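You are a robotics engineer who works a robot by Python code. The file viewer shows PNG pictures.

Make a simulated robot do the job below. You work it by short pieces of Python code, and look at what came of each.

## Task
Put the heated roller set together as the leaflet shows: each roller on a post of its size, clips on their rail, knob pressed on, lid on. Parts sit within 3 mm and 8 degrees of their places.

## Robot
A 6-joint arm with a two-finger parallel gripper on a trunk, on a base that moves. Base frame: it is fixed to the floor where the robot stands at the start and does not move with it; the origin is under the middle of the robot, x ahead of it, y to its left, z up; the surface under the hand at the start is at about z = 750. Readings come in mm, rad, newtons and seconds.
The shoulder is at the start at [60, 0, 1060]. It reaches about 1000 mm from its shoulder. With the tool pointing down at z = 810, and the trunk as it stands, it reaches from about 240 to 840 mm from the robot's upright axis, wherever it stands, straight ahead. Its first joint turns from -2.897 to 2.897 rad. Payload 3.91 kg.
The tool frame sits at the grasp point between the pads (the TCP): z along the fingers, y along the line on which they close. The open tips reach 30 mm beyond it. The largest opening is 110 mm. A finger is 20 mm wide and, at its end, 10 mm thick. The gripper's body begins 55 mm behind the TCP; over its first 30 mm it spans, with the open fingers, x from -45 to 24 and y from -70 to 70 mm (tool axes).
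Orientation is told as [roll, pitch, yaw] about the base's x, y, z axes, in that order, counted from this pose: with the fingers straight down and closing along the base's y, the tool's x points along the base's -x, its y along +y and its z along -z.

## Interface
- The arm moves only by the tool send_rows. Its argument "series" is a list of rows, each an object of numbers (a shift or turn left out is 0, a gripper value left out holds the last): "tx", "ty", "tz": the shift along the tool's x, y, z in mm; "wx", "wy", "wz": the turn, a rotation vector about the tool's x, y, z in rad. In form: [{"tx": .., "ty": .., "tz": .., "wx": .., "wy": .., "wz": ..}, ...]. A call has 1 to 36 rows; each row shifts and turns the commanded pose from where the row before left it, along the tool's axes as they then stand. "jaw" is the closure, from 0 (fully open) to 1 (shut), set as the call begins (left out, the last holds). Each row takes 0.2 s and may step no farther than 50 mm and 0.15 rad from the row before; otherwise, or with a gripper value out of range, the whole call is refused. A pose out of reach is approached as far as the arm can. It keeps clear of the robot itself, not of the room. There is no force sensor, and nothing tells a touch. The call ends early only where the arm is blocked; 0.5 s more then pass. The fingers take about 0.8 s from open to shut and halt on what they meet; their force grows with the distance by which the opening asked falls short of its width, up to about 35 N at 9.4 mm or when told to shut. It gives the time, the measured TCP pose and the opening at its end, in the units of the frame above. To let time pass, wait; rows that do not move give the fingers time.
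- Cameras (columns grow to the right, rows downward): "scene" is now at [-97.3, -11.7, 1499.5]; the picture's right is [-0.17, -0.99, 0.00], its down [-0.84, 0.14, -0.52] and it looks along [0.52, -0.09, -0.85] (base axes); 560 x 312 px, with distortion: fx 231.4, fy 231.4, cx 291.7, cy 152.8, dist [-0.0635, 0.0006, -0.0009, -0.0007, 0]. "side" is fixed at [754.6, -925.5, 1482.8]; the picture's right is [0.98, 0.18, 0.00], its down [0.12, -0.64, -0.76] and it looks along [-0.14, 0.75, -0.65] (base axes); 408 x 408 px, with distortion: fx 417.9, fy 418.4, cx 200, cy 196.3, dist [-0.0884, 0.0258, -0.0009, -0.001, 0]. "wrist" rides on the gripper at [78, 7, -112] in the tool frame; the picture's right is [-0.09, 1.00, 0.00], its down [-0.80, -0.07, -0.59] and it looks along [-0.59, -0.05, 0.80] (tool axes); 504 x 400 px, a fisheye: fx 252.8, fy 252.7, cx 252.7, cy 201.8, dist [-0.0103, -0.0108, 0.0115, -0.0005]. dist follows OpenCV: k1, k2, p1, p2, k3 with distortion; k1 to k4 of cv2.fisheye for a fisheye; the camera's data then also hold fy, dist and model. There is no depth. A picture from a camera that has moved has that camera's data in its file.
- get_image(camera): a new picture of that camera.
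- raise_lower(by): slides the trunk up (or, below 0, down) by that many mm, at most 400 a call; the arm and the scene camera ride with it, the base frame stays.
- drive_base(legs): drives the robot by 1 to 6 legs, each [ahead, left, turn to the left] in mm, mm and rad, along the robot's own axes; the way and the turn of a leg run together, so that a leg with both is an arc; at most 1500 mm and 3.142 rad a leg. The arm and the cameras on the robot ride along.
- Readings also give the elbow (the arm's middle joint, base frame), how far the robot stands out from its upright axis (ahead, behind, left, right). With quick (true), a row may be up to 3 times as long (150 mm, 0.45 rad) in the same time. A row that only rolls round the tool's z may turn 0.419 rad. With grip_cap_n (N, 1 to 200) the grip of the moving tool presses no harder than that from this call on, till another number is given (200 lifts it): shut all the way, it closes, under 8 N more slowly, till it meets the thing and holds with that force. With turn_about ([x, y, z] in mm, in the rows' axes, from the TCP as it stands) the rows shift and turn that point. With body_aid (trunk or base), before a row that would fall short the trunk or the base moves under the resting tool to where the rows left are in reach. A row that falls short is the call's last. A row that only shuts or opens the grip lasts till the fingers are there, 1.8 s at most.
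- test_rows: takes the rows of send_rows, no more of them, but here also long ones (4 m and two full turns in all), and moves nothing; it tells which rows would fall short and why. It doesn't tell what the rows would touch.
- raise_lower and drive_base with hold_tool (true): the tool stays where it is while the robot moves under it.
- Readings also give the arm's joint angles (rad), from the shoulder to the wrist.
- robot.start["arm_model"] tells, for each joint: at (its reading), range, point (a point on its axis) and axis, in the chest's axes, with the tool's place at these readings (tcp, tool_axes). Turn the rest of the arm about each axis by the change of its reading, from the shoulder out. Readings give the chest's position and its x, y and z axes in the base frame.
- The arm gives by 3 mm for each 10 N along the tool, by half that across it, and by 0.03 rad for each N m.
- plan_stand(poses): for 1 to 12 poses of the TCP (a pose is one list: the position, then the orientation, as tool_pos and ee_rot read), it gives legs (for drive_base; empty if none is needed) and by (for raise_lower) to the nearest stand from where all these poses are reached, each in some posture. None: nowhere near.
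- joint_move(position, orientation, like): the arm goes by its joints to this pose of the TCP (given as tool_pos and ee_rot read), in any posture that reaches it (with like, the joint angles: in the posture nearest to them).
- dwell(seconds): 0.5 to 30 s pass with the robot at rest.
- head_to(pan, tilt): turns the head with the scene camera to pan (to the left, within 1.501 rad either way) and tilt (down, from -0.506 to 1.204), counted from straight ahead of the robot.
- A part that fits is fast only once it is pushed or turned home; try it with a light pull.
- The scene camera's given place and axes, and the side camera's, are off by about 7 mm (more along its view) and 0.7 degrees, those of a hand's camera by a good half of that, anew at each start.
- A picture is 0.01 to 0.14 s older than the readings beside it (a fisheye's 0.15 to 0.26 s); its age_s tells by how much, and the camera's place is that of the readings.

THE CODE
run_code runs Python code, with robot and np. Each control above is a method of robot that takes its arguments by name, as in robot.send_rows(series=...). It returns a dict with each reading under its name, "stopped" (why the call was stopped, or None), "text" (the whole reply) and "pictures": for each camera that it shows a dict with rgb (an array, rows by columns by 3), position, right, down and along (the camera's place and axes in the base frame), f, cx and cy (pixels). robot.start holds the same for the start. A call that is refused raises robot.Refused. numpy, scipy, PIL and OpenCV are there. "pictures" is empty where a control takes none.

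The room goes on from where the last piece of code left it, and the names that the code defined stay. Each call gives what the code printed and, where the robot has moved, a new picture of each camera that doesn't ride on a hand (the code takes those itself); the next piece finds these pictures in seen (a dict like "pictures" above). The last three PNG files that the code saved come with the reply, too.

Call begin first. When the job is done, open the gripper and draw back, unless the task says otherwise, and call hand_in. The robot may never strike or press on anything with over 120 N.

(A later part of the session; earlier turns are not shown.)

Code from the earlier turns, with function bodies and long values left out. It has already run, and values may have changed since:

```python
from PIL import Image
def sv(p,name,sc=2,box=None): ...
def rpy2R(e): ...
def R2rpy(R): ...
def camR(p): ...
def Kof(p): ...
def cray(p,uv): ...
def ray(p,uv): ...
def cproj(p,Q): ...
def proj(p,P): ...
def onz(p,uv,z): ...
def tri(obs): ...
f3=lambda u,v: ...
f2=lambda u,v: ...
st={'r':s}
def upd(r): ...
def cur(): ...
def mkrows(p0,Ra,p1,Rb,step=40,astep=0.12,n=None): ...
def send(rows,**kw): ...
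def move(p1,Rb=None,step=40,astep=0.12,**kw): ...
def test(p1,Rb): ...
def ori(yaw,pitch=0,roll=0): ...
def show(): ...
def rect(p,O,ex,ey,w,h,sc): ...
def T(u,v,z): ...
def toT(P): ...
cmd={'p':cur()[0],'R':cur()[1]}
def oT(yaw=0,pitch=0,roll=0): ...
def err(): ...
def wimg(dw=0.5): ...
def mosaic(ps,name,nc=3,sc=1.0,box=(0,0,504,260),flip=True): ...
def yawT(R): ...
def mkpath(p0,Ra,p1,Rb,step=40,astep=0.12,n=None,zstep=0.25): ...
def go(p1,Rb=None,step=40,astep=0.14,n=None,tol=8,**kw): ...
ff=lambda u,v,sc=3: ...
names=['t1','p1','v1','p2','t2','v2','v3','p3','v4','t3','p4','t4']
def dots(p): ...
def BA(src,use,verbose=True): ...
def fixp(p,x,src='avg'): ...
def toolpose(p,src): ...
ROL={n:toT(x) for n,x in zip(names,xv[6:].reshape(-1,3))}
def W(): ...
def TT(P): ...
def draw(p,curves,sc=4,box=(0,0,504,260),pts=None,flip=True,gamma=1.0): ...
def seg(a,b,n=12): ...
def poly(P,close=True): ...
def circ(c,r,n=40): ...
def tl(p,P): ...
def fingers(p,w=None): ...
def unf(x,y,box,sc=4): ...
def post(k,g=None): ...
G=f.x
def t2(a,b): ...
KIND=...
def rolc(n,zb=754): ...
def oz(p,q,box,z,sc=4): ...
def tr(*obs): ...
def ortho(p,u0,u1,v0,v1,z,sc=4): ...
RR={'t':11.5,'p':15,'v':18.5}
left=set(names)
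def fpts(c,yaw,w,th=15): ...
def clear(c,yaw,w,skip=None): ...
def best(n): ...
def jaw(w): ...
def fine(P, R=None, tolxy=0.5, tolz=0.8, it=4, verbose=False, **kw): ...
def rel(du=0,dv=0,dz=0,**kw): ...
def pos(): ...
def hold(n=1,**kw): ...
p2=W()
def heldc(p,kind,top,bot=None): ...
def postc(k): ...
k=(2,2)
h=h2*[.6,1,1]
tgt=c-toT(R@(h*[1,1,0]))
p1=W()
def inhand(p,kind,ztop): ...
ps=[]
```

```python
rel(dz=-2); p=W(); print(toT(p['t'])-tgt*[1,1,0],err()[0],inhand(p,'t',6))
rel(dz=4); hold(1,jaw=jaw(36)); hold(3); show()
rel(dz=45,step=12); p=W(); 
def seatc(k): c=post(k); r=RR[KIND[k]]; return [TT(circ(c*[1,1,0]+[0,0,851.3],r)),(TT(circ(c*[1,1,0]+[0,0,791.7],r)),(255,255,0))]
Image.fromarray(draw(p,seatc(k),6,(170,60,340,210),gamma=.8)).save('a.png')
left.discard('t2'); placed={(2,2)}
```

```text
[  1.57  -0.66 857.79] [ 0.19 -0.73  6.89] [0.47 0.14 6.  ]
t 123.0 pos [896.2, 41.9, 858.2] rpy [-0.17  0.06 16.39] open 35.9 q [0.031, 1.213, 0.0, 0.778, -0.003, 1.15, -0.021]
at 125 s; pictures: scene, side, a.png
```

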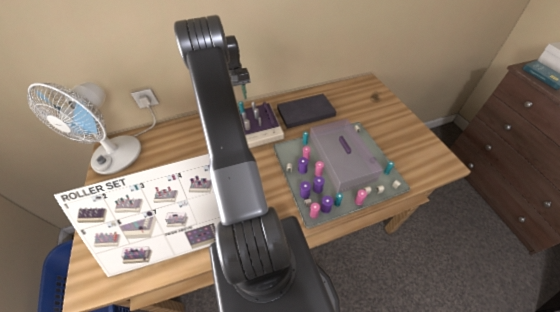

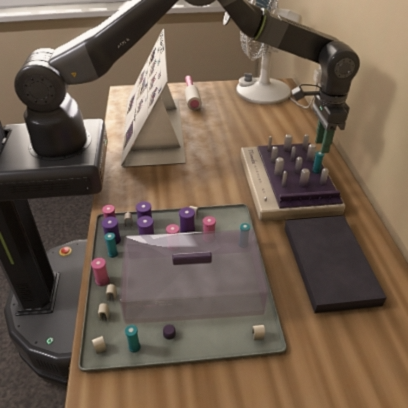

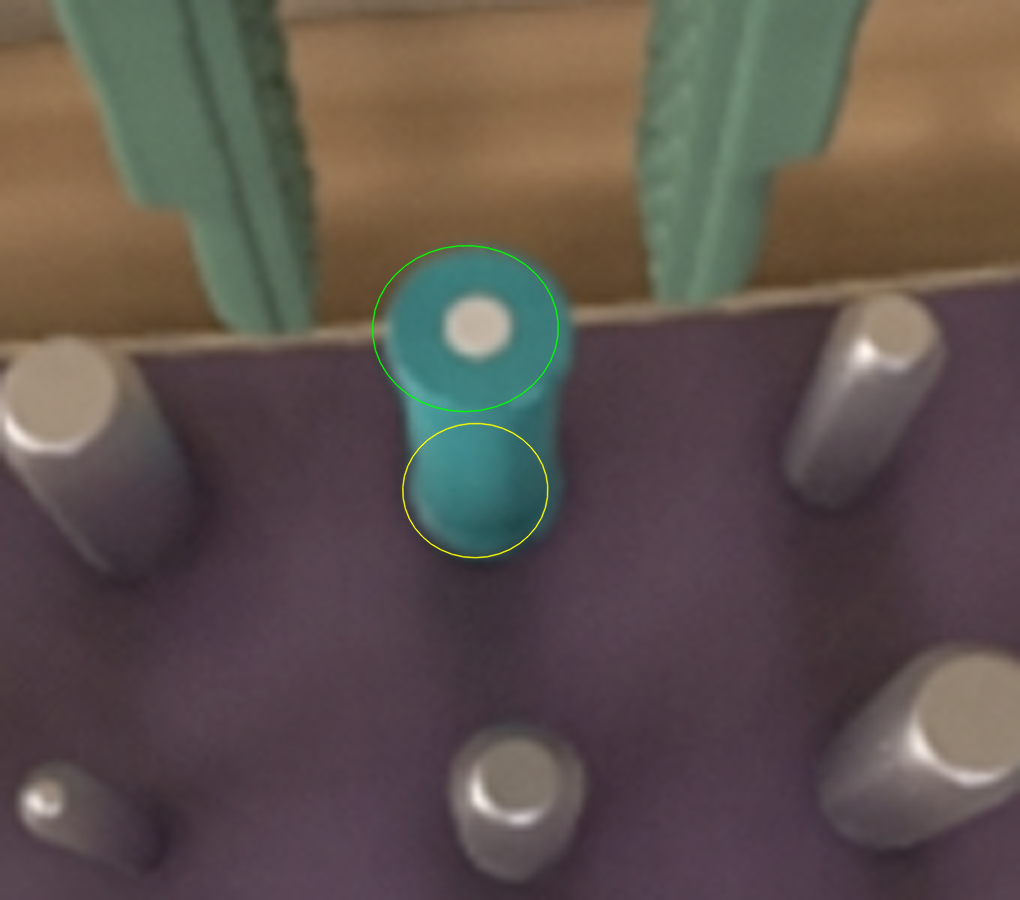

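```python
G[0]-=0.3; G[1]-=0.6
ZC=940; H={}
def finddot(p,P,kind):
    q=proj(p,TT(P))[0]; a=p['rgb'].astype(float)[...,0 if kind=='t' else 1]
    s_=253/np.linalg.norm(TT(P)[0]-p['position']); cx,cy=q; Rr=int(9*s_)+1
    for it,rad in enumerate((7.5,6,6)):
        x0,y0=int(round(cx)),int(round(cy))
        if x0-Rr<0 or y0-Rr<0 or x0+Rr>503: return None
        yy,xx=np.mgrid[y0-Rr:y0+Rr+1,x0-Rr:x0+Rr+1]; w=a[y0-Rr:y0+Rr+1,x0-Rr:x0+Rr+1]; d=np.hypot(xx-cx,yy-cy)/s_
        bg=np.median(w[(d>6)&(d<8)]); pk=np.percentile(w[d<5],90)
        if pk-bg<25: return None
        w=np.clip((w-bg)/(pk-bg)-.25,0,.5)*(d<rad); cx,cy=(w*xx).sum()/w.sum(),(w*yy).sum()/w.sum()
    return np.array([cx,cy])
def pick(n,yaw,zg=820):
    c=ROL[n].copy(); kd=n[0]; w=2*RR[kd]+12
    print(n,'clear',round(clear(c,yaw,w,n),1))
    go(T(c[0],c[1],max(ZC,cmd['p'][2])),oT(yaw),jaw=jaw(w))
    go(T(c[0],c[1],862),step=20); p=W()
    d=finddot(p,c,kd); e=toT(onz(p,d,814)[0])-c; print(' seen offset',e,'tool',toT(p['t'])-c)
    if np.hypot(*e[:2])>3: raise RuntimeError('moved')
    c[:2]+=e[:2]*.5
    fine([c[0],c[1],852],tolxy=1.2,tolz=3,it=2)
    e=fine([c[0],c[1],zg],tolxy=0.8,tolz=1,it=3,step=12)
    hold(1,jaw=1.0,grip_cap_n=20); hold(3); zt=pos()[2]-814; p1=W()
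    rel(dz=70,step=15); go(T(c[0],c[1],ZC)); p2=W()
    h1=inhand(p1,kd,zt); h=inhand(p2,kd,zt); print(' open',st['r']['opening'],'inhand',h1,h,'q',st['r']['joint angles'])
    H.update(n=n,h=h,kd=kd,zt=zt,p=p2); left.discard(n)
    if abs(st['r']['opening']-2*RR[kd]+1.2)>2.5 or np.linalg.norm(h-h1)>1: raise RuntimeError('grasp')
def place(k,yaw):
    kd=H['kd']; assert KIND[k]==kd and k not in placed
    c=post(k); R=oT(yaw); h=H['h']; zt=H['zt']; tgt=c-toT(R@((h-[.2,0,0])*[1,1,0])); zs=851.8+zt
    go(T(tgt[0],tgt[1],ZC),R)
    e=fine([tgt[0],tgt[1],zs+53],step=15,tolxy=0.7,tolz=1.5,it=5); p0=W(); print(' hover',e,inhand(p0,kd,zt))
    H['p0']=p0
    for dz in (-8,-7,-18,-18):
        rel(dz=dz,step=4); p=W(); e=err()[0]; hh=inhand(p,kd,zt); print('  ',toT(p['t'])-[tgt[0],tgt[1],zs],e,hh)
        if e[2]>5 or np.linalg.norm(hh-h)>1.5: H['p1']=p; raise RuntimeError('blocked')
    go(np.r_[cmd['p'][:2],zs-5.5],step=3,tol=10); p=W(); z=toT(p['t'])[2]-zs; print('   seat',z,inhand(p,kd,zt))
    if z>1.8: raise RuntimeError('high')
    rel(dz=3.5); hold(1,jaw=jaw(2*RR[kd]+11)); hold(3)
    rel(dz=40,step=12); p=W(); placed.add(k); H['p1']=p
    d=finddot(p,c*[1,1,0]+[0,0,851.8],kd); print(' final offset',toT(onz(p,d,851.8)[0])-c)
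    go(np.r_[cmd['p'][:2],ZC])
    return np.hstack([draw(p0,heldc(p0,kd,h)+sum([postc(q) for q in KIND if q not in placed or q==k],[]),3,(130,40,380,220),gamma=.8),draw(p,sum([seatc(q) for q in placed],[]),3,(130,40,380,220),gamma=.8)])
go(np.r_[cmd['p'][:2],ZC])
pick('t1',-90); im=place((1,1),-90); Image.fromarray(im).save('a.png')
```

```text
t1 clear 13.2
 seen offset [ 0.27  0.84 -0.65] tool [-1.14  1.01 48.23]
 open 22.2 inhand [ 0.41 -0.12  7.1 ] [ 0.46 -0.14  7.1 ] q [0.471, 0.792, 0.0, 1.401, -0.002, 0.948, 1.11]
 hover [ 0.39  0.03 -0.6 ] [ 0.45 -0.12  7.1 ]
   [ 0.21 -1.02 44.16] [ 0.55 -1.83  1.17] [ 0.44 -0.12  7.1 ]
   [-0.32 -0.32 37.26] [-0.14 -1.    1.57] [ 0.44 -0.13  7.1 ]
   [ 0.23 -0.03 19.33] [-0.12 -0.59  1.37] [ 0.43 -0.1   7.1 ]
   [ 0.18 -0.38  1.19] [ 0.12 -1.18  1.37] [ 0.41 -0.1   7.1 ]
   seat -0.5233902575577076 [ 0.41 -0.11  7.1 ]
 final offset [ 0.07 -0.45 12.55]
at 160 s; pictures: scene, side, a.png
```

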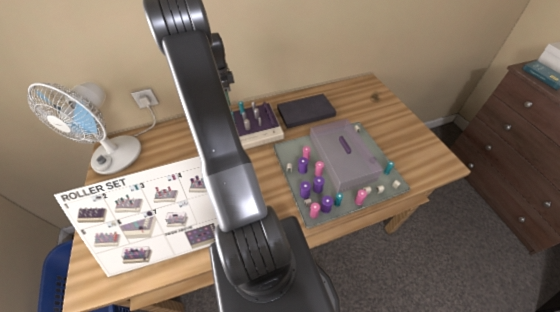

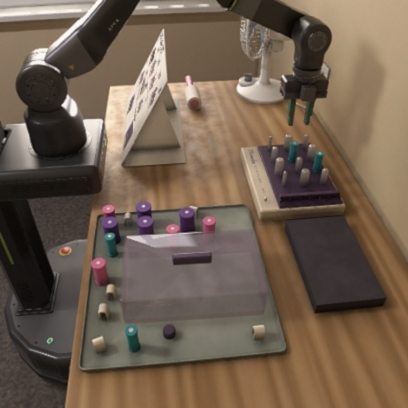

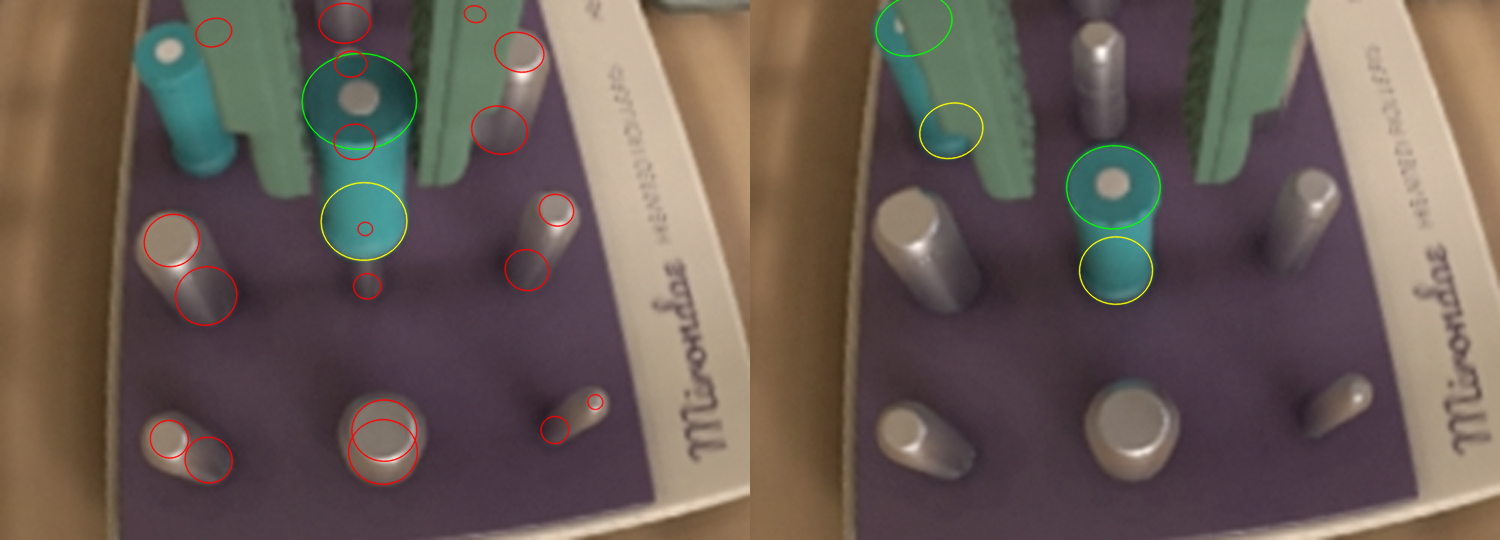

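```python
pick('t4',-60); im=place((0,0),-45); Image.fromarray(im).save('a.png')
def testp(wps):
    p,R=cmd['p'],cmd['R']; rows=[]
    for P,Rb in wps:
        rows+=mkpath(p,R,P,Rb,60 if np.linalg.norm((P-p)[:2])>1 else 12,0.3); p,R=P,Rb
    return robot.test_rows(series=rows)['text']
for n,y in (('t3',-75),('p3',-90),('v4',-90),('p4',-90)):
    c=ROL[n]; print(n,testp([(T(c[0],c[1],ZC),oT(y)),(T(c[0],c[1],815),oT(y))]))
print(testp([(T(352,-328,ZC),oT(0)),(T(352,-328,790),oT(0))]))
```

```text
t4 clear 27.6
 seen offset [ 0.53  0.79 -0.06] tool [-2.06  1.46 49.39]
 open 21.8 inhand [-0.43  0.32  8.2 ] [-0.4  0.3  8.2] q [1.117, 0.853, 0.0, 1.272, 0.002, 1.016, -0.065]
 hover [ 0.4  -0.37  1.3 ] [-0.55  0.09  8.2 ]
   [ 0.51 -0.76 44.89] [ 1.02 -1.19  0.88] [-0.54  0.09  8.2 ]
   [ 0.23 -0.01 36.93] [ 1.37 -0.35 -0.72] [-0.55  0.09  8.2 ]
   [ 0.55 -0.56 20.15] [ 1.43 -1.2   1.48] [-0.55  0.09  8.2 ]
   [ 1.21 -0.89  2.45] [ 2.12 -0.99  1.28] [-0.54  0.09  8.2 ]
   seat -1.628805215908983 [-0.55  0.07  8.2 ]
 final offset [ 0.85 -0.42 12.55]
t3 every row is in reach
p3 every row is in reach
v4 every row is in reach
p4 every row is in reach
every row is in reach
at 201 s; pictures: scene, side, a.png
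```

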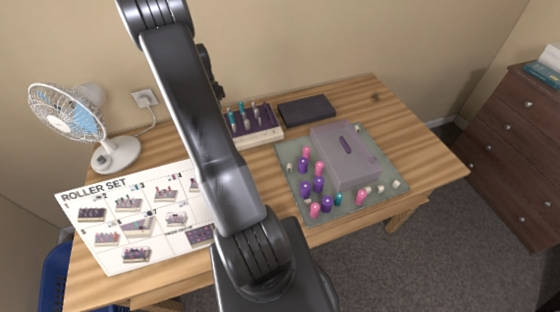

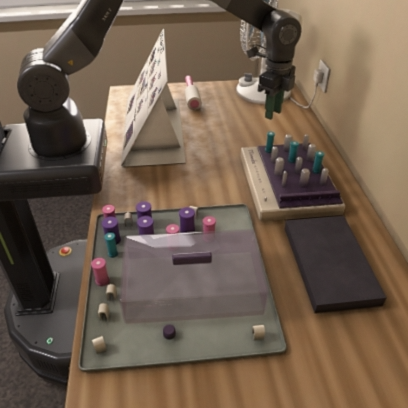

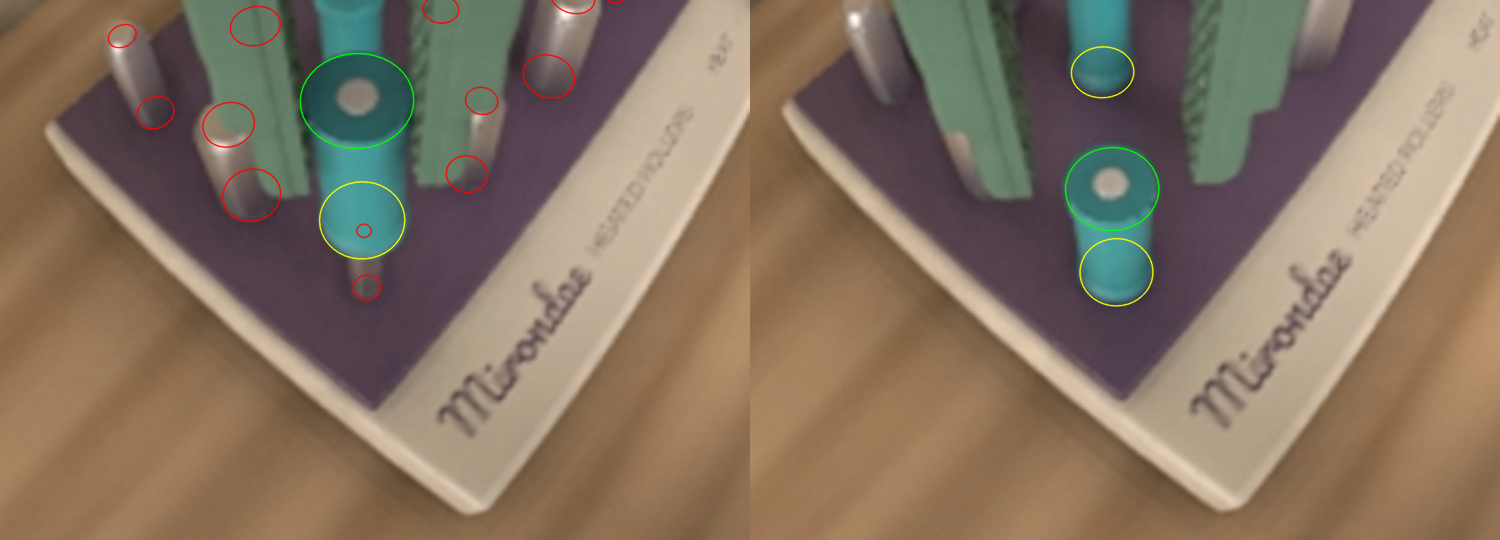

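```python
pick('t3',-75); im=place((0,3),-45); Image.fromarray(im).save('a.png')
for n in names:
    if n[0]=='p': print(n,ROL[n],best(n))
```

```text
t3 clear 17.3
 seen offset [-0.36 -0.06  0.36] tool [-0.92  0.56 48.79]
 open 21.7 inhand [1.04 0.07 6.  ] [1.1  0.02 6.  ] q [0.925, 0.469, 0.0, 2.046, -0.007, 0.625, 0.396]
 hover [ 0.42  0.05 -1.  ] [1.02 0.08 6.  ]
   [ 1.05 -0.23 44.57] [-0.24 -0.38  1.66] [1.03 0.09 6.  ]
   [ 0.18 -0.08 36.96] [-0.87 -0.72  1.06] [1.06 0.09 6.  ]
   [ 1.1  -1.   19.51] [-0.08 -0.54  1.76] [0.99 0.13 6.  ]
   [ 0.26 -0.28  0.89] [-0.71 -0.56  0.26] [0.99 0.13 6.  ]
   seat 0.6106868606259468 [0.97 0.14 6.  ]
 final offset [ 0.65  0.87 12.55]
p1 [ 548.73 -401.34  814.15] [(-90, 12), (-75, 18), (-60, 23), (-45, 17), (-30, 14), (-15, 13), (0, 14), (15, 13), (30, 9), (45, 9), (60, 10), (75, 8), (90, 12)]
p2 [ 462.63 -419.1   814.07] [(-90, 18), (-75, 10), (-60, 2), (-45, -3), (-30, -7), (-15, -8), (0, -6), (15, -8), (30, -6), (45, -2), (60, 4), (75, 12), (90, 18)]
p3 [ 311.43 -334.7   813.76] [(-90, 22), (-75, 22), (-60, 16), (-45, 10), (-30, 2), (-15, -4), (0, -3), (15, -3), (30, -4), (45, 2), (60, 10), (75, 16), (90, 22)]
p4 [ 301.46 -505.51  814.32] [(-90, 21), (-75, 19), (-60, 21), (-45, 25), (-30, 31), (-15, 39), (0, 46), (15, 37), (30, 29), (45, 24), (60, 20), (75, 19), (90, 21)]
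at 237 s; pictures: scene, side, a.png
```

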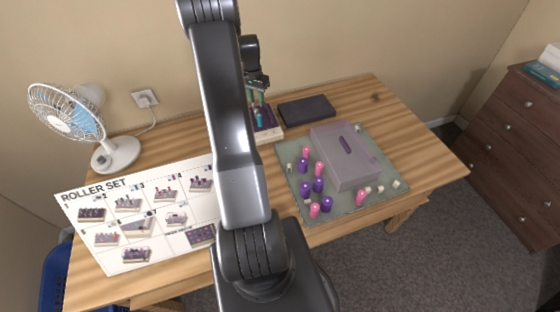

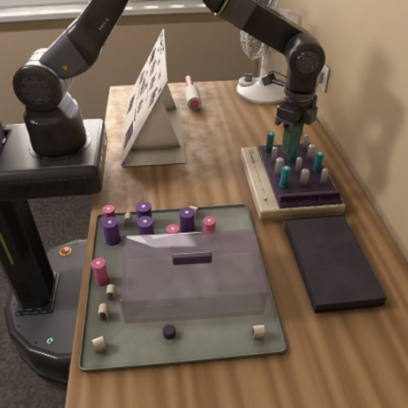

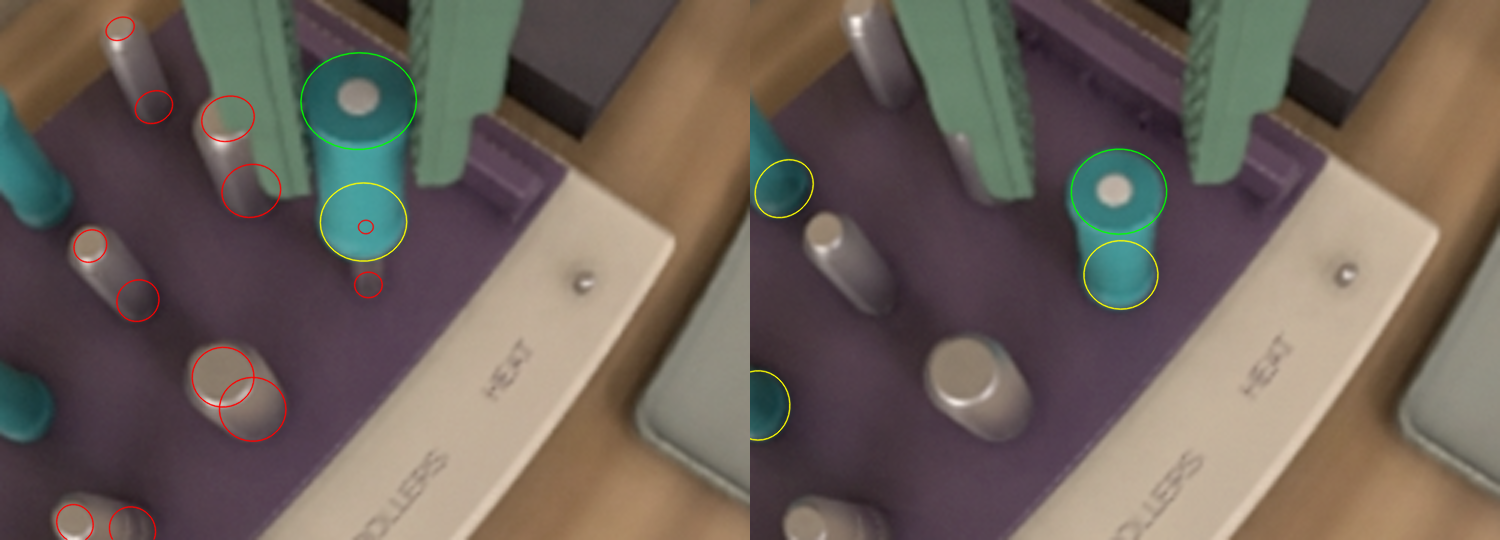

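```python
pick('p1',-60); im1=place((2,0),-45)
pick('p2',-90); im2=place((2,3),-45); Image.fromarray(np.vstack([im1,im2])).save('a.png')
```

```text
p1 clear 22.6
 seen offset [-0.38  0.31 -0.15] tool [-0.63 -0.4  48.39]
 open 28.5 inhand [-2.14  0.26  9.5 ] [-1.9   0.27  9.5 ] q [0.492, 0.663, 0.0, 1.662, 0.0, 0.815, 0.56]
 hover [-0.27 -0.48  1.4 ] [-2.37  0.08  9.5 ]
   [-0.19  0.44 44.77] [ 0.88 -1.26 -0.06] [-2.37  0.05  9.5 ]
   [ 0.69  0.06 37.84] [ 1.67 -2.12  1.14] [-2.39  0.06  9.5 ]
   [ 0.38  0.01 19.52] [ 1.35 -2.13  0.34] [-2.39  0.05  9.5 ]
   [ 1.2  -0.19  1.36] [ 2.14 -2.26  0.64] [-2.45  0.05  9.5 ]
   seat -1.7108487071527634 [-2.46  0.07  9.5 ]
 final offset [ 0.58  0.23 12.55]
p2 clear 18.4
 seen offset [ 0.01  0.96 -0.07] tool [ 0.3   1.74 46.67]
 open 28.6 inhand [-0.74 -0.01  6.6 ] [-0.71 -0.02  6.6 ] q [0.634, 0.579, 0.0, 1.827, 0.0, 0.728, 0.942]
 hover [-0.51  1.3   0.5 ] [-0.52  0.19  6.6 ]
   [ 0.45  1.92 44.92] [ 0.93 -0.27  1.79] [-0.52  0.18  6.6 ]
   [ 0.87  0.47 36.99] [ 1.02 -1.03  0.59] [-0.55  0.2   6.6 ]
   [ 0.22  0.59 20.61] [ 0.54 -0.89  1.49] [-0.55  0.2   6.6 ]
   [0.33 0.34 0.74] [ 0.12 -1.6  -0.11] [-0.55  0.18  6.6 ]
   seat -1.1387012889236985 [-0.55  0.19  6.6 ]
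 final offset [-0.4  -0.45 12.55]
at 308 s; pictures: scene, side, a.png
```

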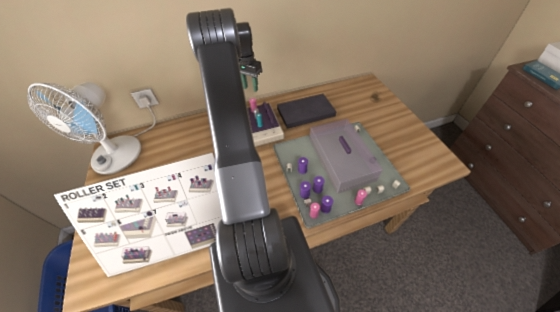

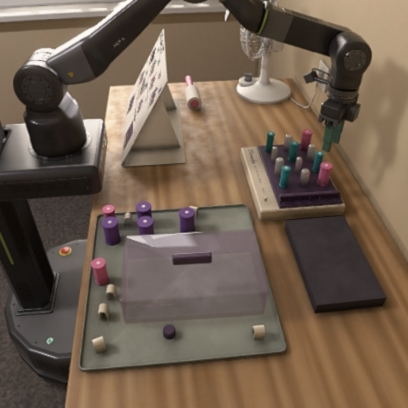

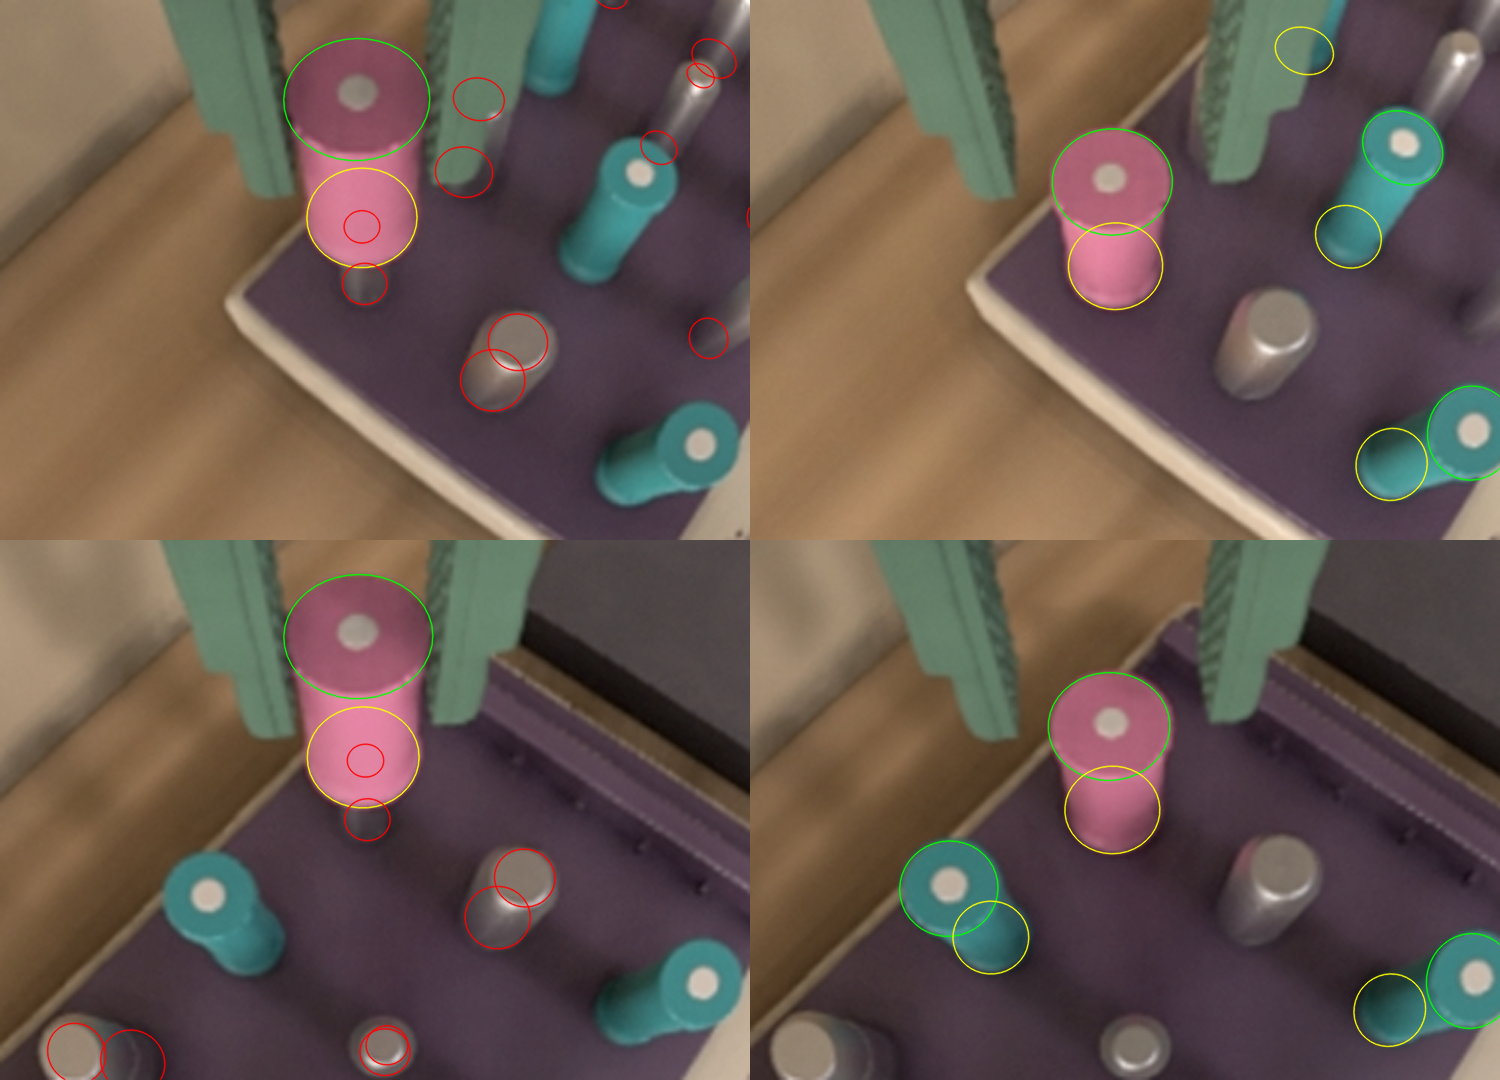

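```python
def pick(n,yaw,zg=820):
    c=ROL[n].copy(); kd=n[0]; w=2*RR[kd]+12
    print(n,'clear',round(clear(c,yaw,w,n),1))
    go(T(c[0],c[1],max(ZC,cmd['p'][2])),oT(yaw),jaw=jaw(w))
    go(T(c[0],c[1],862),step=20); p=W()
    d=finddot(p,c,kd); e=toT(onz(p,d,814)[0])-c; print(' seen offset',e,'tool',toT(p['t'])-c)
    if np.hypot(*e[:2])>3: raise RuntimeError('moved')
    c[:2]+=e[:2]*.5
    fine([c[0],c[1],852],tolxy=1.2,tolz=3,it=2)
    e=fine([c[0],c[1],zg],tolxy=0.8,tolz=1.5,it=3,step=8); print(' at grasp',e,st['r']['joint angles'])
    hold(1,jaw=1.0,grip_cap_n=20); hold(3); z0=pos()[2]-814; p1=W(); zt=toT(p1['t'])[2]-814; print(' closed',z0,toT(p1['t'])-c)
    rel(dz=70,step=10); go(T(c[0],c[1],ZC)); p2=W()
    h1=inhand(p1,kd,zt); h=inhand(p2,kd,zt); print(' open',st['r']['opening'],'inhand',h1,h,'q',st['r']['joint angles'])
    H.update(n=n,h=h,kd=kd,zt=zt,p=p2); left.discard(n)
    if abs(st['r']['opening']-2*RR[kd]+1.2)>2.5 or np.linalg.norm(h-h1)>1: raise RuntimeError('grasp')
pick('p4',-45); im1=place((1,2),-45)
pick('p3',-80); im2=place((0,1),-45); Image.fromarray(np.vstack([im1,im2])).save('a.png')
for n in names:
    if n[0]=='v': print(n,ROL[n],best(n))
```

```text
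p4 clear 24.8
 seen offset [ 0.01 -0.5  -0.32] tool [-1.03  0.26 49.78]
 at grasp [-0.64 -0.43 -0.6 ] [1.089, 0.866, 0.0, 1.878, -0.01, 0.396, -0.288]
 closed 6.399999999999977 [0.6  0.26 6.4 ]
 open 28.7 inhand [-0.23  0.2   6.72] [-0.18  0.22  6.72] q [1.094, 0.567, 0.0, 1.852, 0.002, 0.719, -0.304]
 hover [ 0.25  0.37 -0.82] [-0.14  0.22  6.72]
   [-1.01  0.7  44.65] [-0.85 -0.42  1.03] [-0.13  0.21  6.72]
   [ 0.5   0.04 37.16] [ 1.07 -0.98  0.23] [-0.13  0.21  6.72]
   [ 0.54  0.09 19.63] [ 1.09 -1.62  0.83] [-0.13  0.24  6.72]
   [ 0.02 -0.3   1.81] [ 0.35 -1.29  1.33] [-0.15  0.22  6.72]
   seat -1.0039412814866182 [-0.14  0.22  6.72]
 final offset [ 0.88 -0.83 12.55]
p3 clear 23.8
 seen offset [ 1.17 -1.13  0.24] tool [ 0.81  0.68 49.24]
 at grasp [-0.25  0.53  0.4 ] [0.726, 0.834, 0.0, 2.309, 0.0, -0.007, 0.677]
 closed 6.600000000000023 [-0.37  0.87  6.85]
 open 29.1 inhand [0.02 0.07 6.61] [0.14 0.03 6.61] q [0.714, 0.344, 0.0, 2.274, 0.002, 0.522, 0.688]
 hover [ 0.41 -1.11 -0.31] [0.04 0.19 6.61]
   [ 0.45 -1.68 46.35] [ 1.03 -1.8   1.76] [0.03 0.18 6.61]
   [ 0.53 -0.4  38.23] [ 1.08 -0.56  0.36] [0.07 0.21 6.61]
   [ 0.76  0.23 20.2 ] [1.52 0.56 0.46] [0.04 0.23 6.61]
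   [ 0.94 -0.59  2.97] [ 1.81 -0.57  0.96] [0.03 0.23 6.61]
   seat -0.2251845224147928 [0.02 0.23 6.61]
 final offset [ 0.44 -0.72 12.55]
v1 [ 498.91 -367.14  814.19] [(-90, 46), (-75, 47), (-60, 46), (-45, 47), (-30, 43), (-15, 42), (0, 43), (15, 42), (30, 44), (45, 48), (60, 51), (75, 47), (90, 46)]
v2 [ 400.22 -388.28  813.96] [(-90, 29), (-75, 26), (-60, 19), (-45, 12), (-30, 3), (-15, -2), (0, -1), (15, -2), (30, 0), (45, 7), (60, 16), (75, 22), (90, 29)]
v3 [ 396.47 -335.13  814.12] [(-90, 29), (-75, 26), (-60, 19), (-45, 12), (-30, 3), (-15, -2), (0, -1), (15, -2), (30, 0), (45, 7), (60, 16), (75, 22), (90, 29)]
v4 [ 317.69 -382.21  813.77] [(-90, 29), (-75, 27), (-60, 31), (-45, 36), (-30, 38), (-15, 43), (0, 40), (15, 36), (30, 37), (45, 33), (60, 28), (75, 28), (90, 29)]
at 381 s; pictures: scene, side, a.png
```

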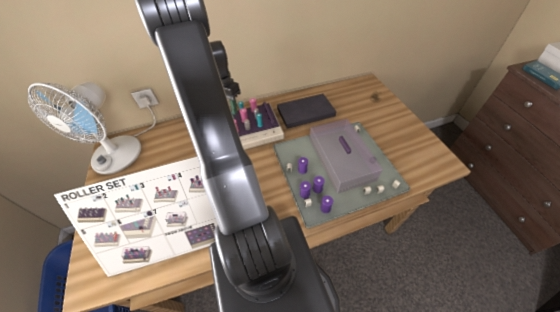

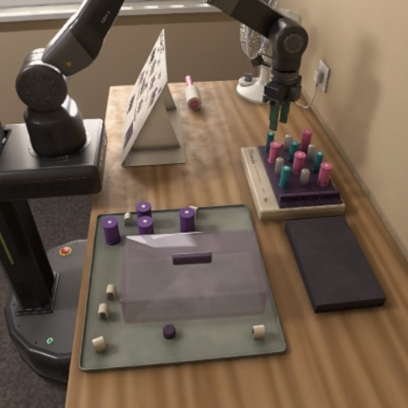

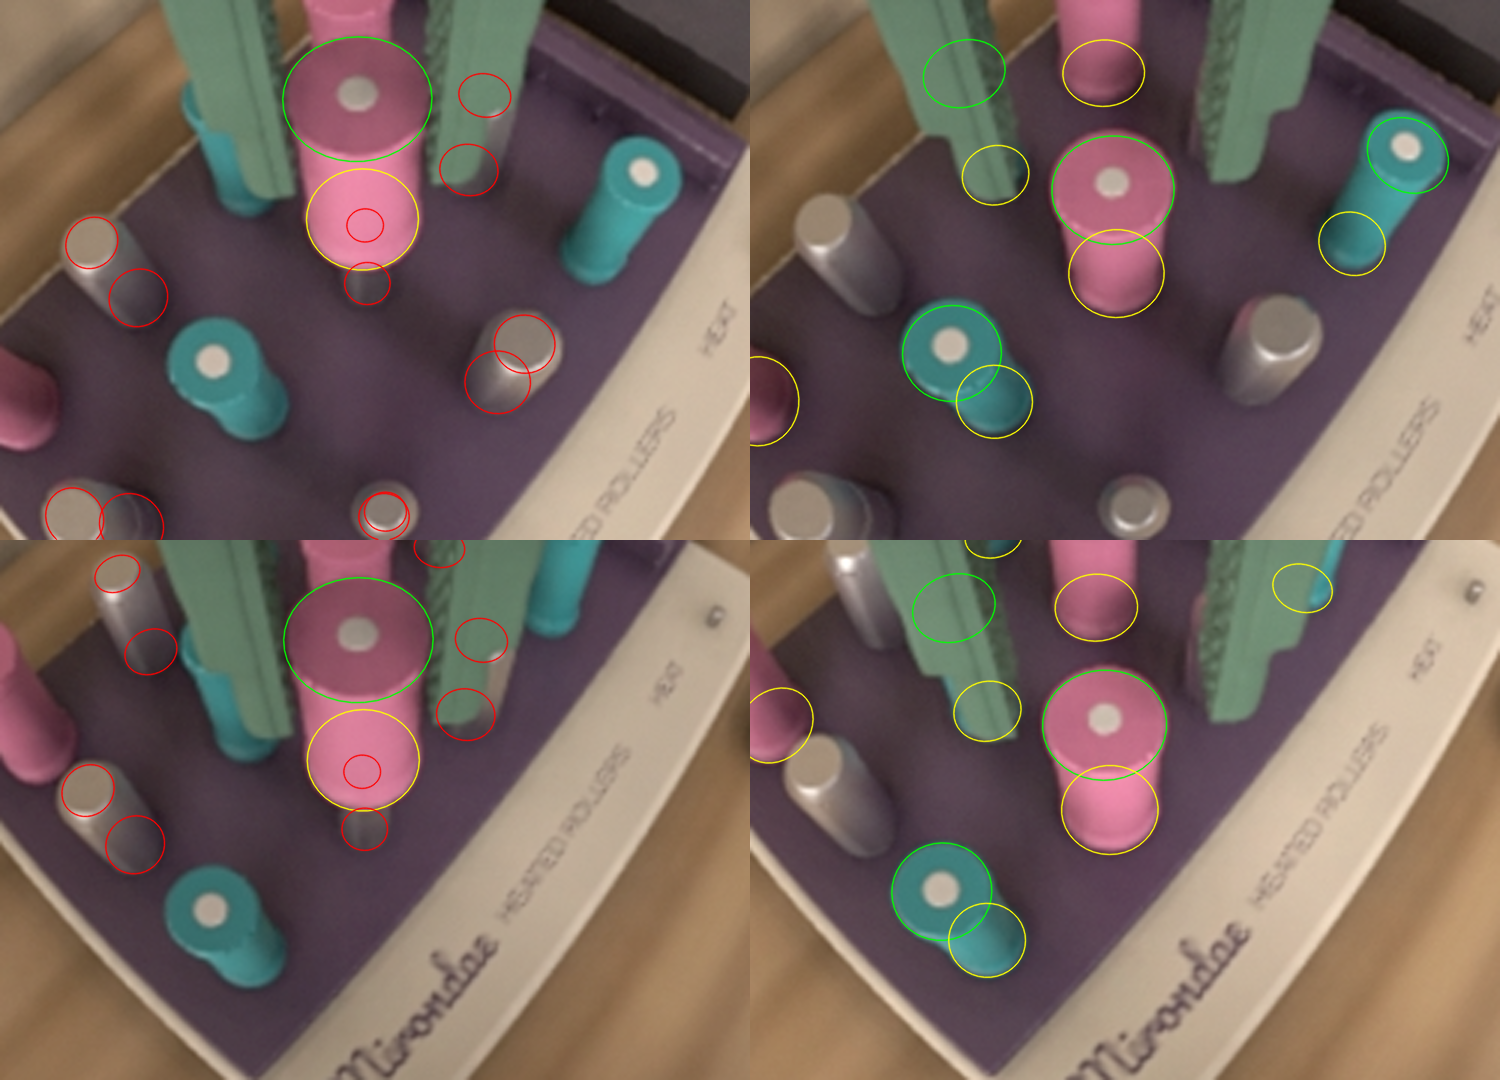

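```python
pick('v1',-45); im1=place((2,1),-45)
pick('v2',-85); im2=place((1,0),-45); Image.fromarray(np.vstack([im1,im2])).save('a.png')
```

```text
v1 clear 47.2
 seen offset [ 0.29 -1.04 -0.19] tool [-0.24 -1.15 48.63]
 at grasp [0.41 0.07 0.5 ] [0.475, 0.869, 0.0, 1.861, 0.0, 0.41, 0.323]
 closed 6.5 [1.2  0.42 6.25]
 open 36.8 inhand [0.41 0.24 6.44] [0.39 0.24 6.44] q [0.478, 0.572, 0.0, 1.843, 0.002, 0.726, 0.318]
 hover [-0.42  0.44 -0.04] [0.44 0.24 6.44]
   [ 0.77 -0.99 44.11] [ 0.78 -2.43  0.16] [0.44 0.24 6.44]
   [ 1.49 -0.41 36.6 ] [ 1.11 -2.01 -0.14] [0.42 0.24 6.44]
   [ 1.34 -1.24 19.35] [ 1.35 -2.6  -0.04] [0.41 0.23 6.44]
   [0.96 0.34 1.9 ] [ 0.78 -1.39  1.06] [0.46 0.21 6.44]
   seat -0.15629302709953663 [0.45 0.19 6.44]
 final offset [-0.45 -0.32 12.55]
v2 clear 27.8
 seen offset [0.49 0.29 0.04] tool [ 0.87 -0.05 48.61]
 at grasp [ 0.29  0.65 -0.3 ] [0.67, 0.836, 0.0, 2.035, 0.002, 0.267, 0.82]
 closed 5.600000000000023 [-0.26 -0.45  5.62]
 open 37.0 inhand [-0.55 -0.01  5.59] [-0.46  0.01  5.59] q [0.668, 0.487, 0.0, 2.011, -0.009, 0.642, 0.829]
 hover [ 0.93  1.23 -0.09] [-0.48  0.09  5.59]
   [ 0.22  0.96 44.16] [ 0.81 -1.39  0.75] [-0.49  0.1   5.59]
   [-0.03  0.2  37.73] [ 0.76 -1.9   1.35] [-0.49  0.09  5.59]
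   [ 0.94  0.51 18.67] [ 2.07 -2.08 -0.25] [-0.54  0.08  5.59]
   [0.29 1.   1.65] [ 0.83 -0.98  0.55] [-0.52  0.07  5.59]
   seat -0.1899312285920587 [-0.53  0.07  5.59]
 final offset [ 0.42  0.74 12.55]
at 453 s; pictures: scene, side, a.png
```

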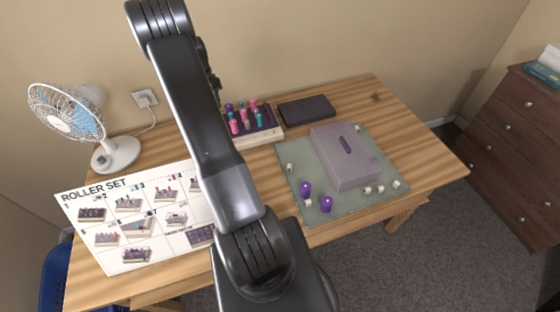

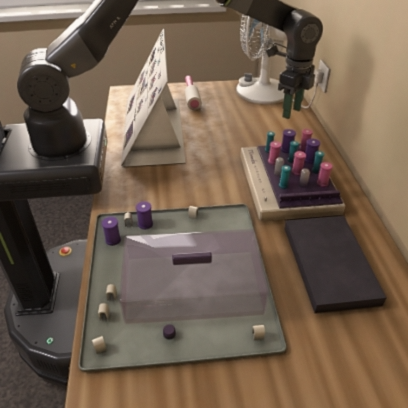

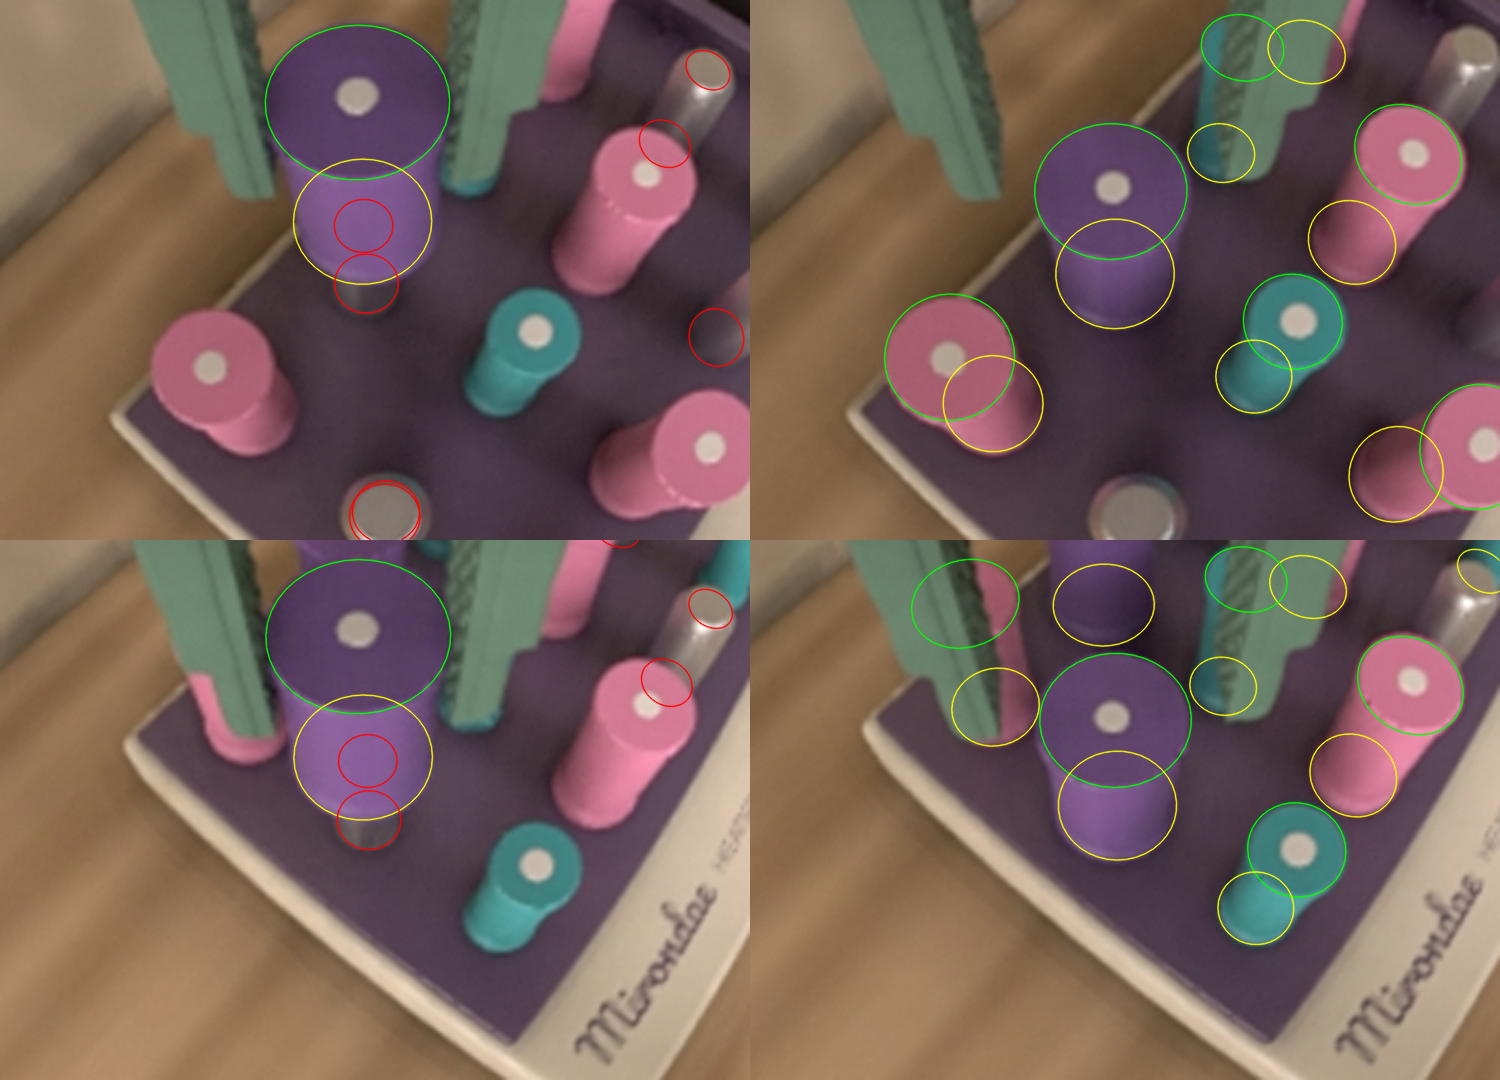

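```python
pick('v3',-45); im1=place((1,3),-45)
pick('v4',-45); im2=place((0,2),-45); Image.fromarray(np.vstack([im1,im2])).save('a.png')
```

```text
v3 clear 36.4
 seen offset [ 0.66 -0.63 -0.12] tool [ 1.38 -0.56 47.08]
 at grasp [-0.67 -1.44 -1.8 ] [0.538, 0.829, 0.0, 2.15, -0.023, 0.159, 0.278]
 closed 5.399999999999977 [0.1  0.09 5.12]
 open 36.8 inhand [0.1  0.06 5.24] [0.14 0.06 5.24] q [0.539, 0.424, 0.0, 2.119, 0.0, 0.599, 0.255]
 hover [-0.31  0.42 -0.34] [0.17 0.02 5.24]
   [-0.75  0.26 44.32] [ 0.86 -1.1   0.62] [0.17 0.02 5.24]
   [-0.64  0.35 37.03] [ 0.82 -0.88  0.02] [0.17 0.02 5.24]
   [-0.18 -0.29 19.14] [ 0.91 -1.64  0.52] [0.17 0.02 5.24]
   [-1.92 -0.51  0.14] [-0.13 -1.64 -0.58] [0.17 0.02 5.24]
   seat -0.6208823411313915 [0.16 0.01 5.24]
 final offset [-0.5   0.48 12.55]
v4 clear 65.7
 seen offset [-0.32 -0.52  0.23] tool [-1.26 -0.17 48.05]
 at grasp [1.01 0.15 0.7 ] [0.838, 0.826, 0.0, 2.183, -0.007, 0.131, -0.038]
 closed 6.399999999999977 [ 1.44 -0.35  6.5 ]
 open 36.9 inhand [-0.94  0.04  6.27] [-0.9   0.08  6.27] q [0.843, 0.408, 0.0, 2.162, 0.003, 0.565, -0.052]
 hover [ 0.21 -0.19  0.53] [-0.96  0.04  6.27]
   [ 0.95 -0.11 43.95] [-0.22 -0.21 -0.75] [-0.95  0.04  6.27]
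   [ 0.73 -1.56 37.88] [-0.51 -1.89  0.55] [-0.96  0.04  6.27]
   [ 0.33 -1.09 20.13] [-0.89 -1.05  0.35] [-0.96  0.04  6.27]
   [-0.24 -0.32  1.73] [-1.57 -0.54  0.65] [-0.94  0.02  6.27]
   seat -1.5395855210679201 [-0.95  0.03  6.27]
 final offset [ 0.12  0.83 12.55]
at 527 s; pictures: scene, side, a.png
```

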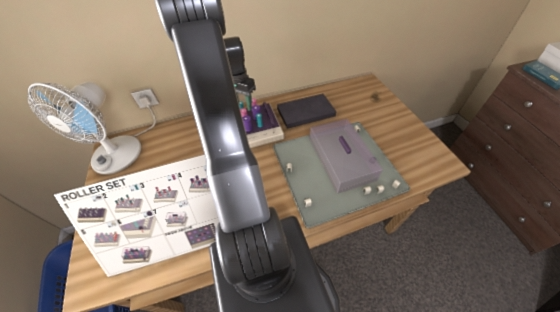

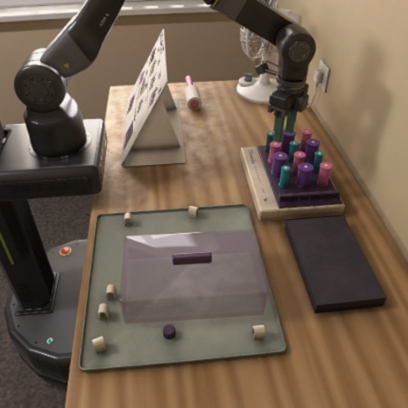

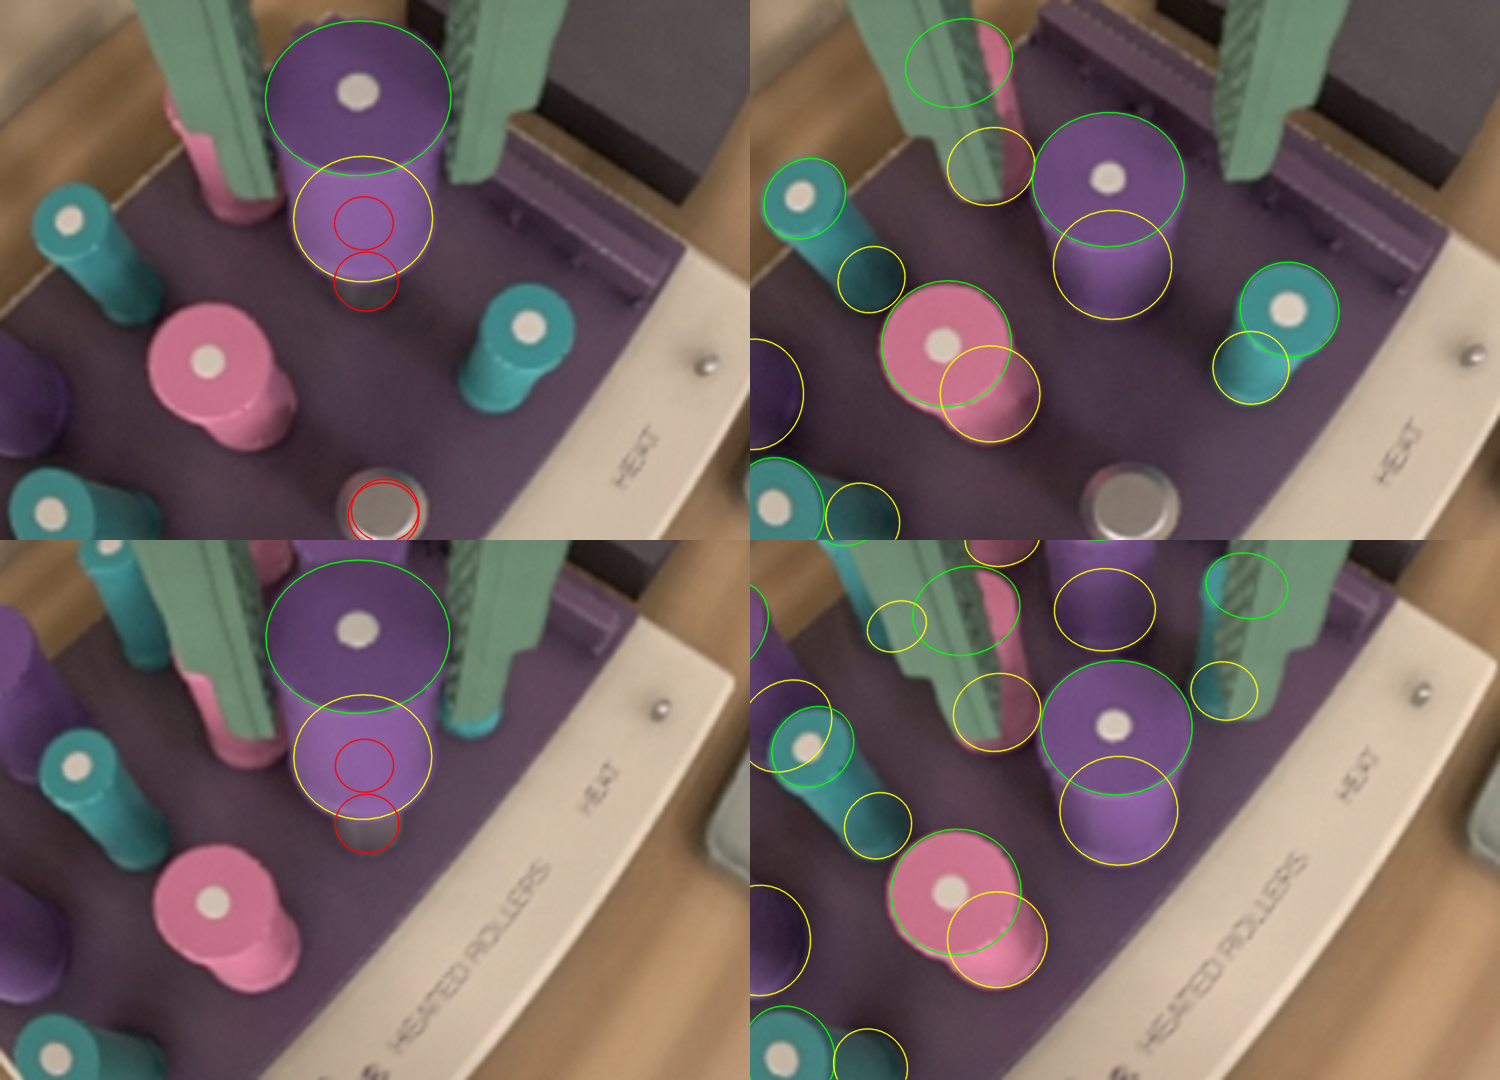

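```python
RV=[]
go(T(790,-350,930),oT(90),jaw=0.0)
for (u,v,z,yw,pi) in [(780,-345,855,90,0),(850,-345,855,90,0),(720,-345,855,90,0),(740,-330,900,45,0),(730,-320,895,0,0),(840,-320,895,0,0),(690,-320,880,0,-30)]:
    go(T(u,v,z),oT(yw,pi),step=25); RV.append(W()); print((u,v,z,yw),*err())
Image.fromarray(draw(RV[0],[],5,(90,50,400,220),gamma=.65)).save('a.png')
Image.fromarray(np.hstack([draw(RV[4],[],6,(190,70,320,235),gamma=.65),draw(RV[6],[],6,(190,70,320,235),gamma=.65)])).save('b.png')
Image.fromarray(draw(RV[5],[],5,(150,0,350,220),gamma=.65)).save('c.png')
```

```text
(780, -345, 855, 90) [-1.8  -0.55  2.1 ] [-0.11  0.06 -0.33]
(850, -345, 855, 90) [-2.7  -2.14  0.2 ] [-0.11  0.06 -0.33]
(720, -345, 855, 90) [-0.55 -2.44 -1.  ] [-0.11  0.06 -0.33]
(740, -330, 900, 45) [-1.05 -2.67  2.4 ] [-0.08 -0.08 -0.31]
(730, -320, 895, 0) [-1.16 -2.79 -0.5 ] [-0.17 -0.11 -0.23]
(840, -320, 895, 0) [-1.74 -2.04 -1.6 ] [-0.17 -0.11 -0.23]
(690, -320, 880, 0) [-0.04 -1.29  1.2 ] [ 0.05 -0.02 -0.2 ]
at 545 s; pictures: scene, side, a.png, b.png, c.png
```

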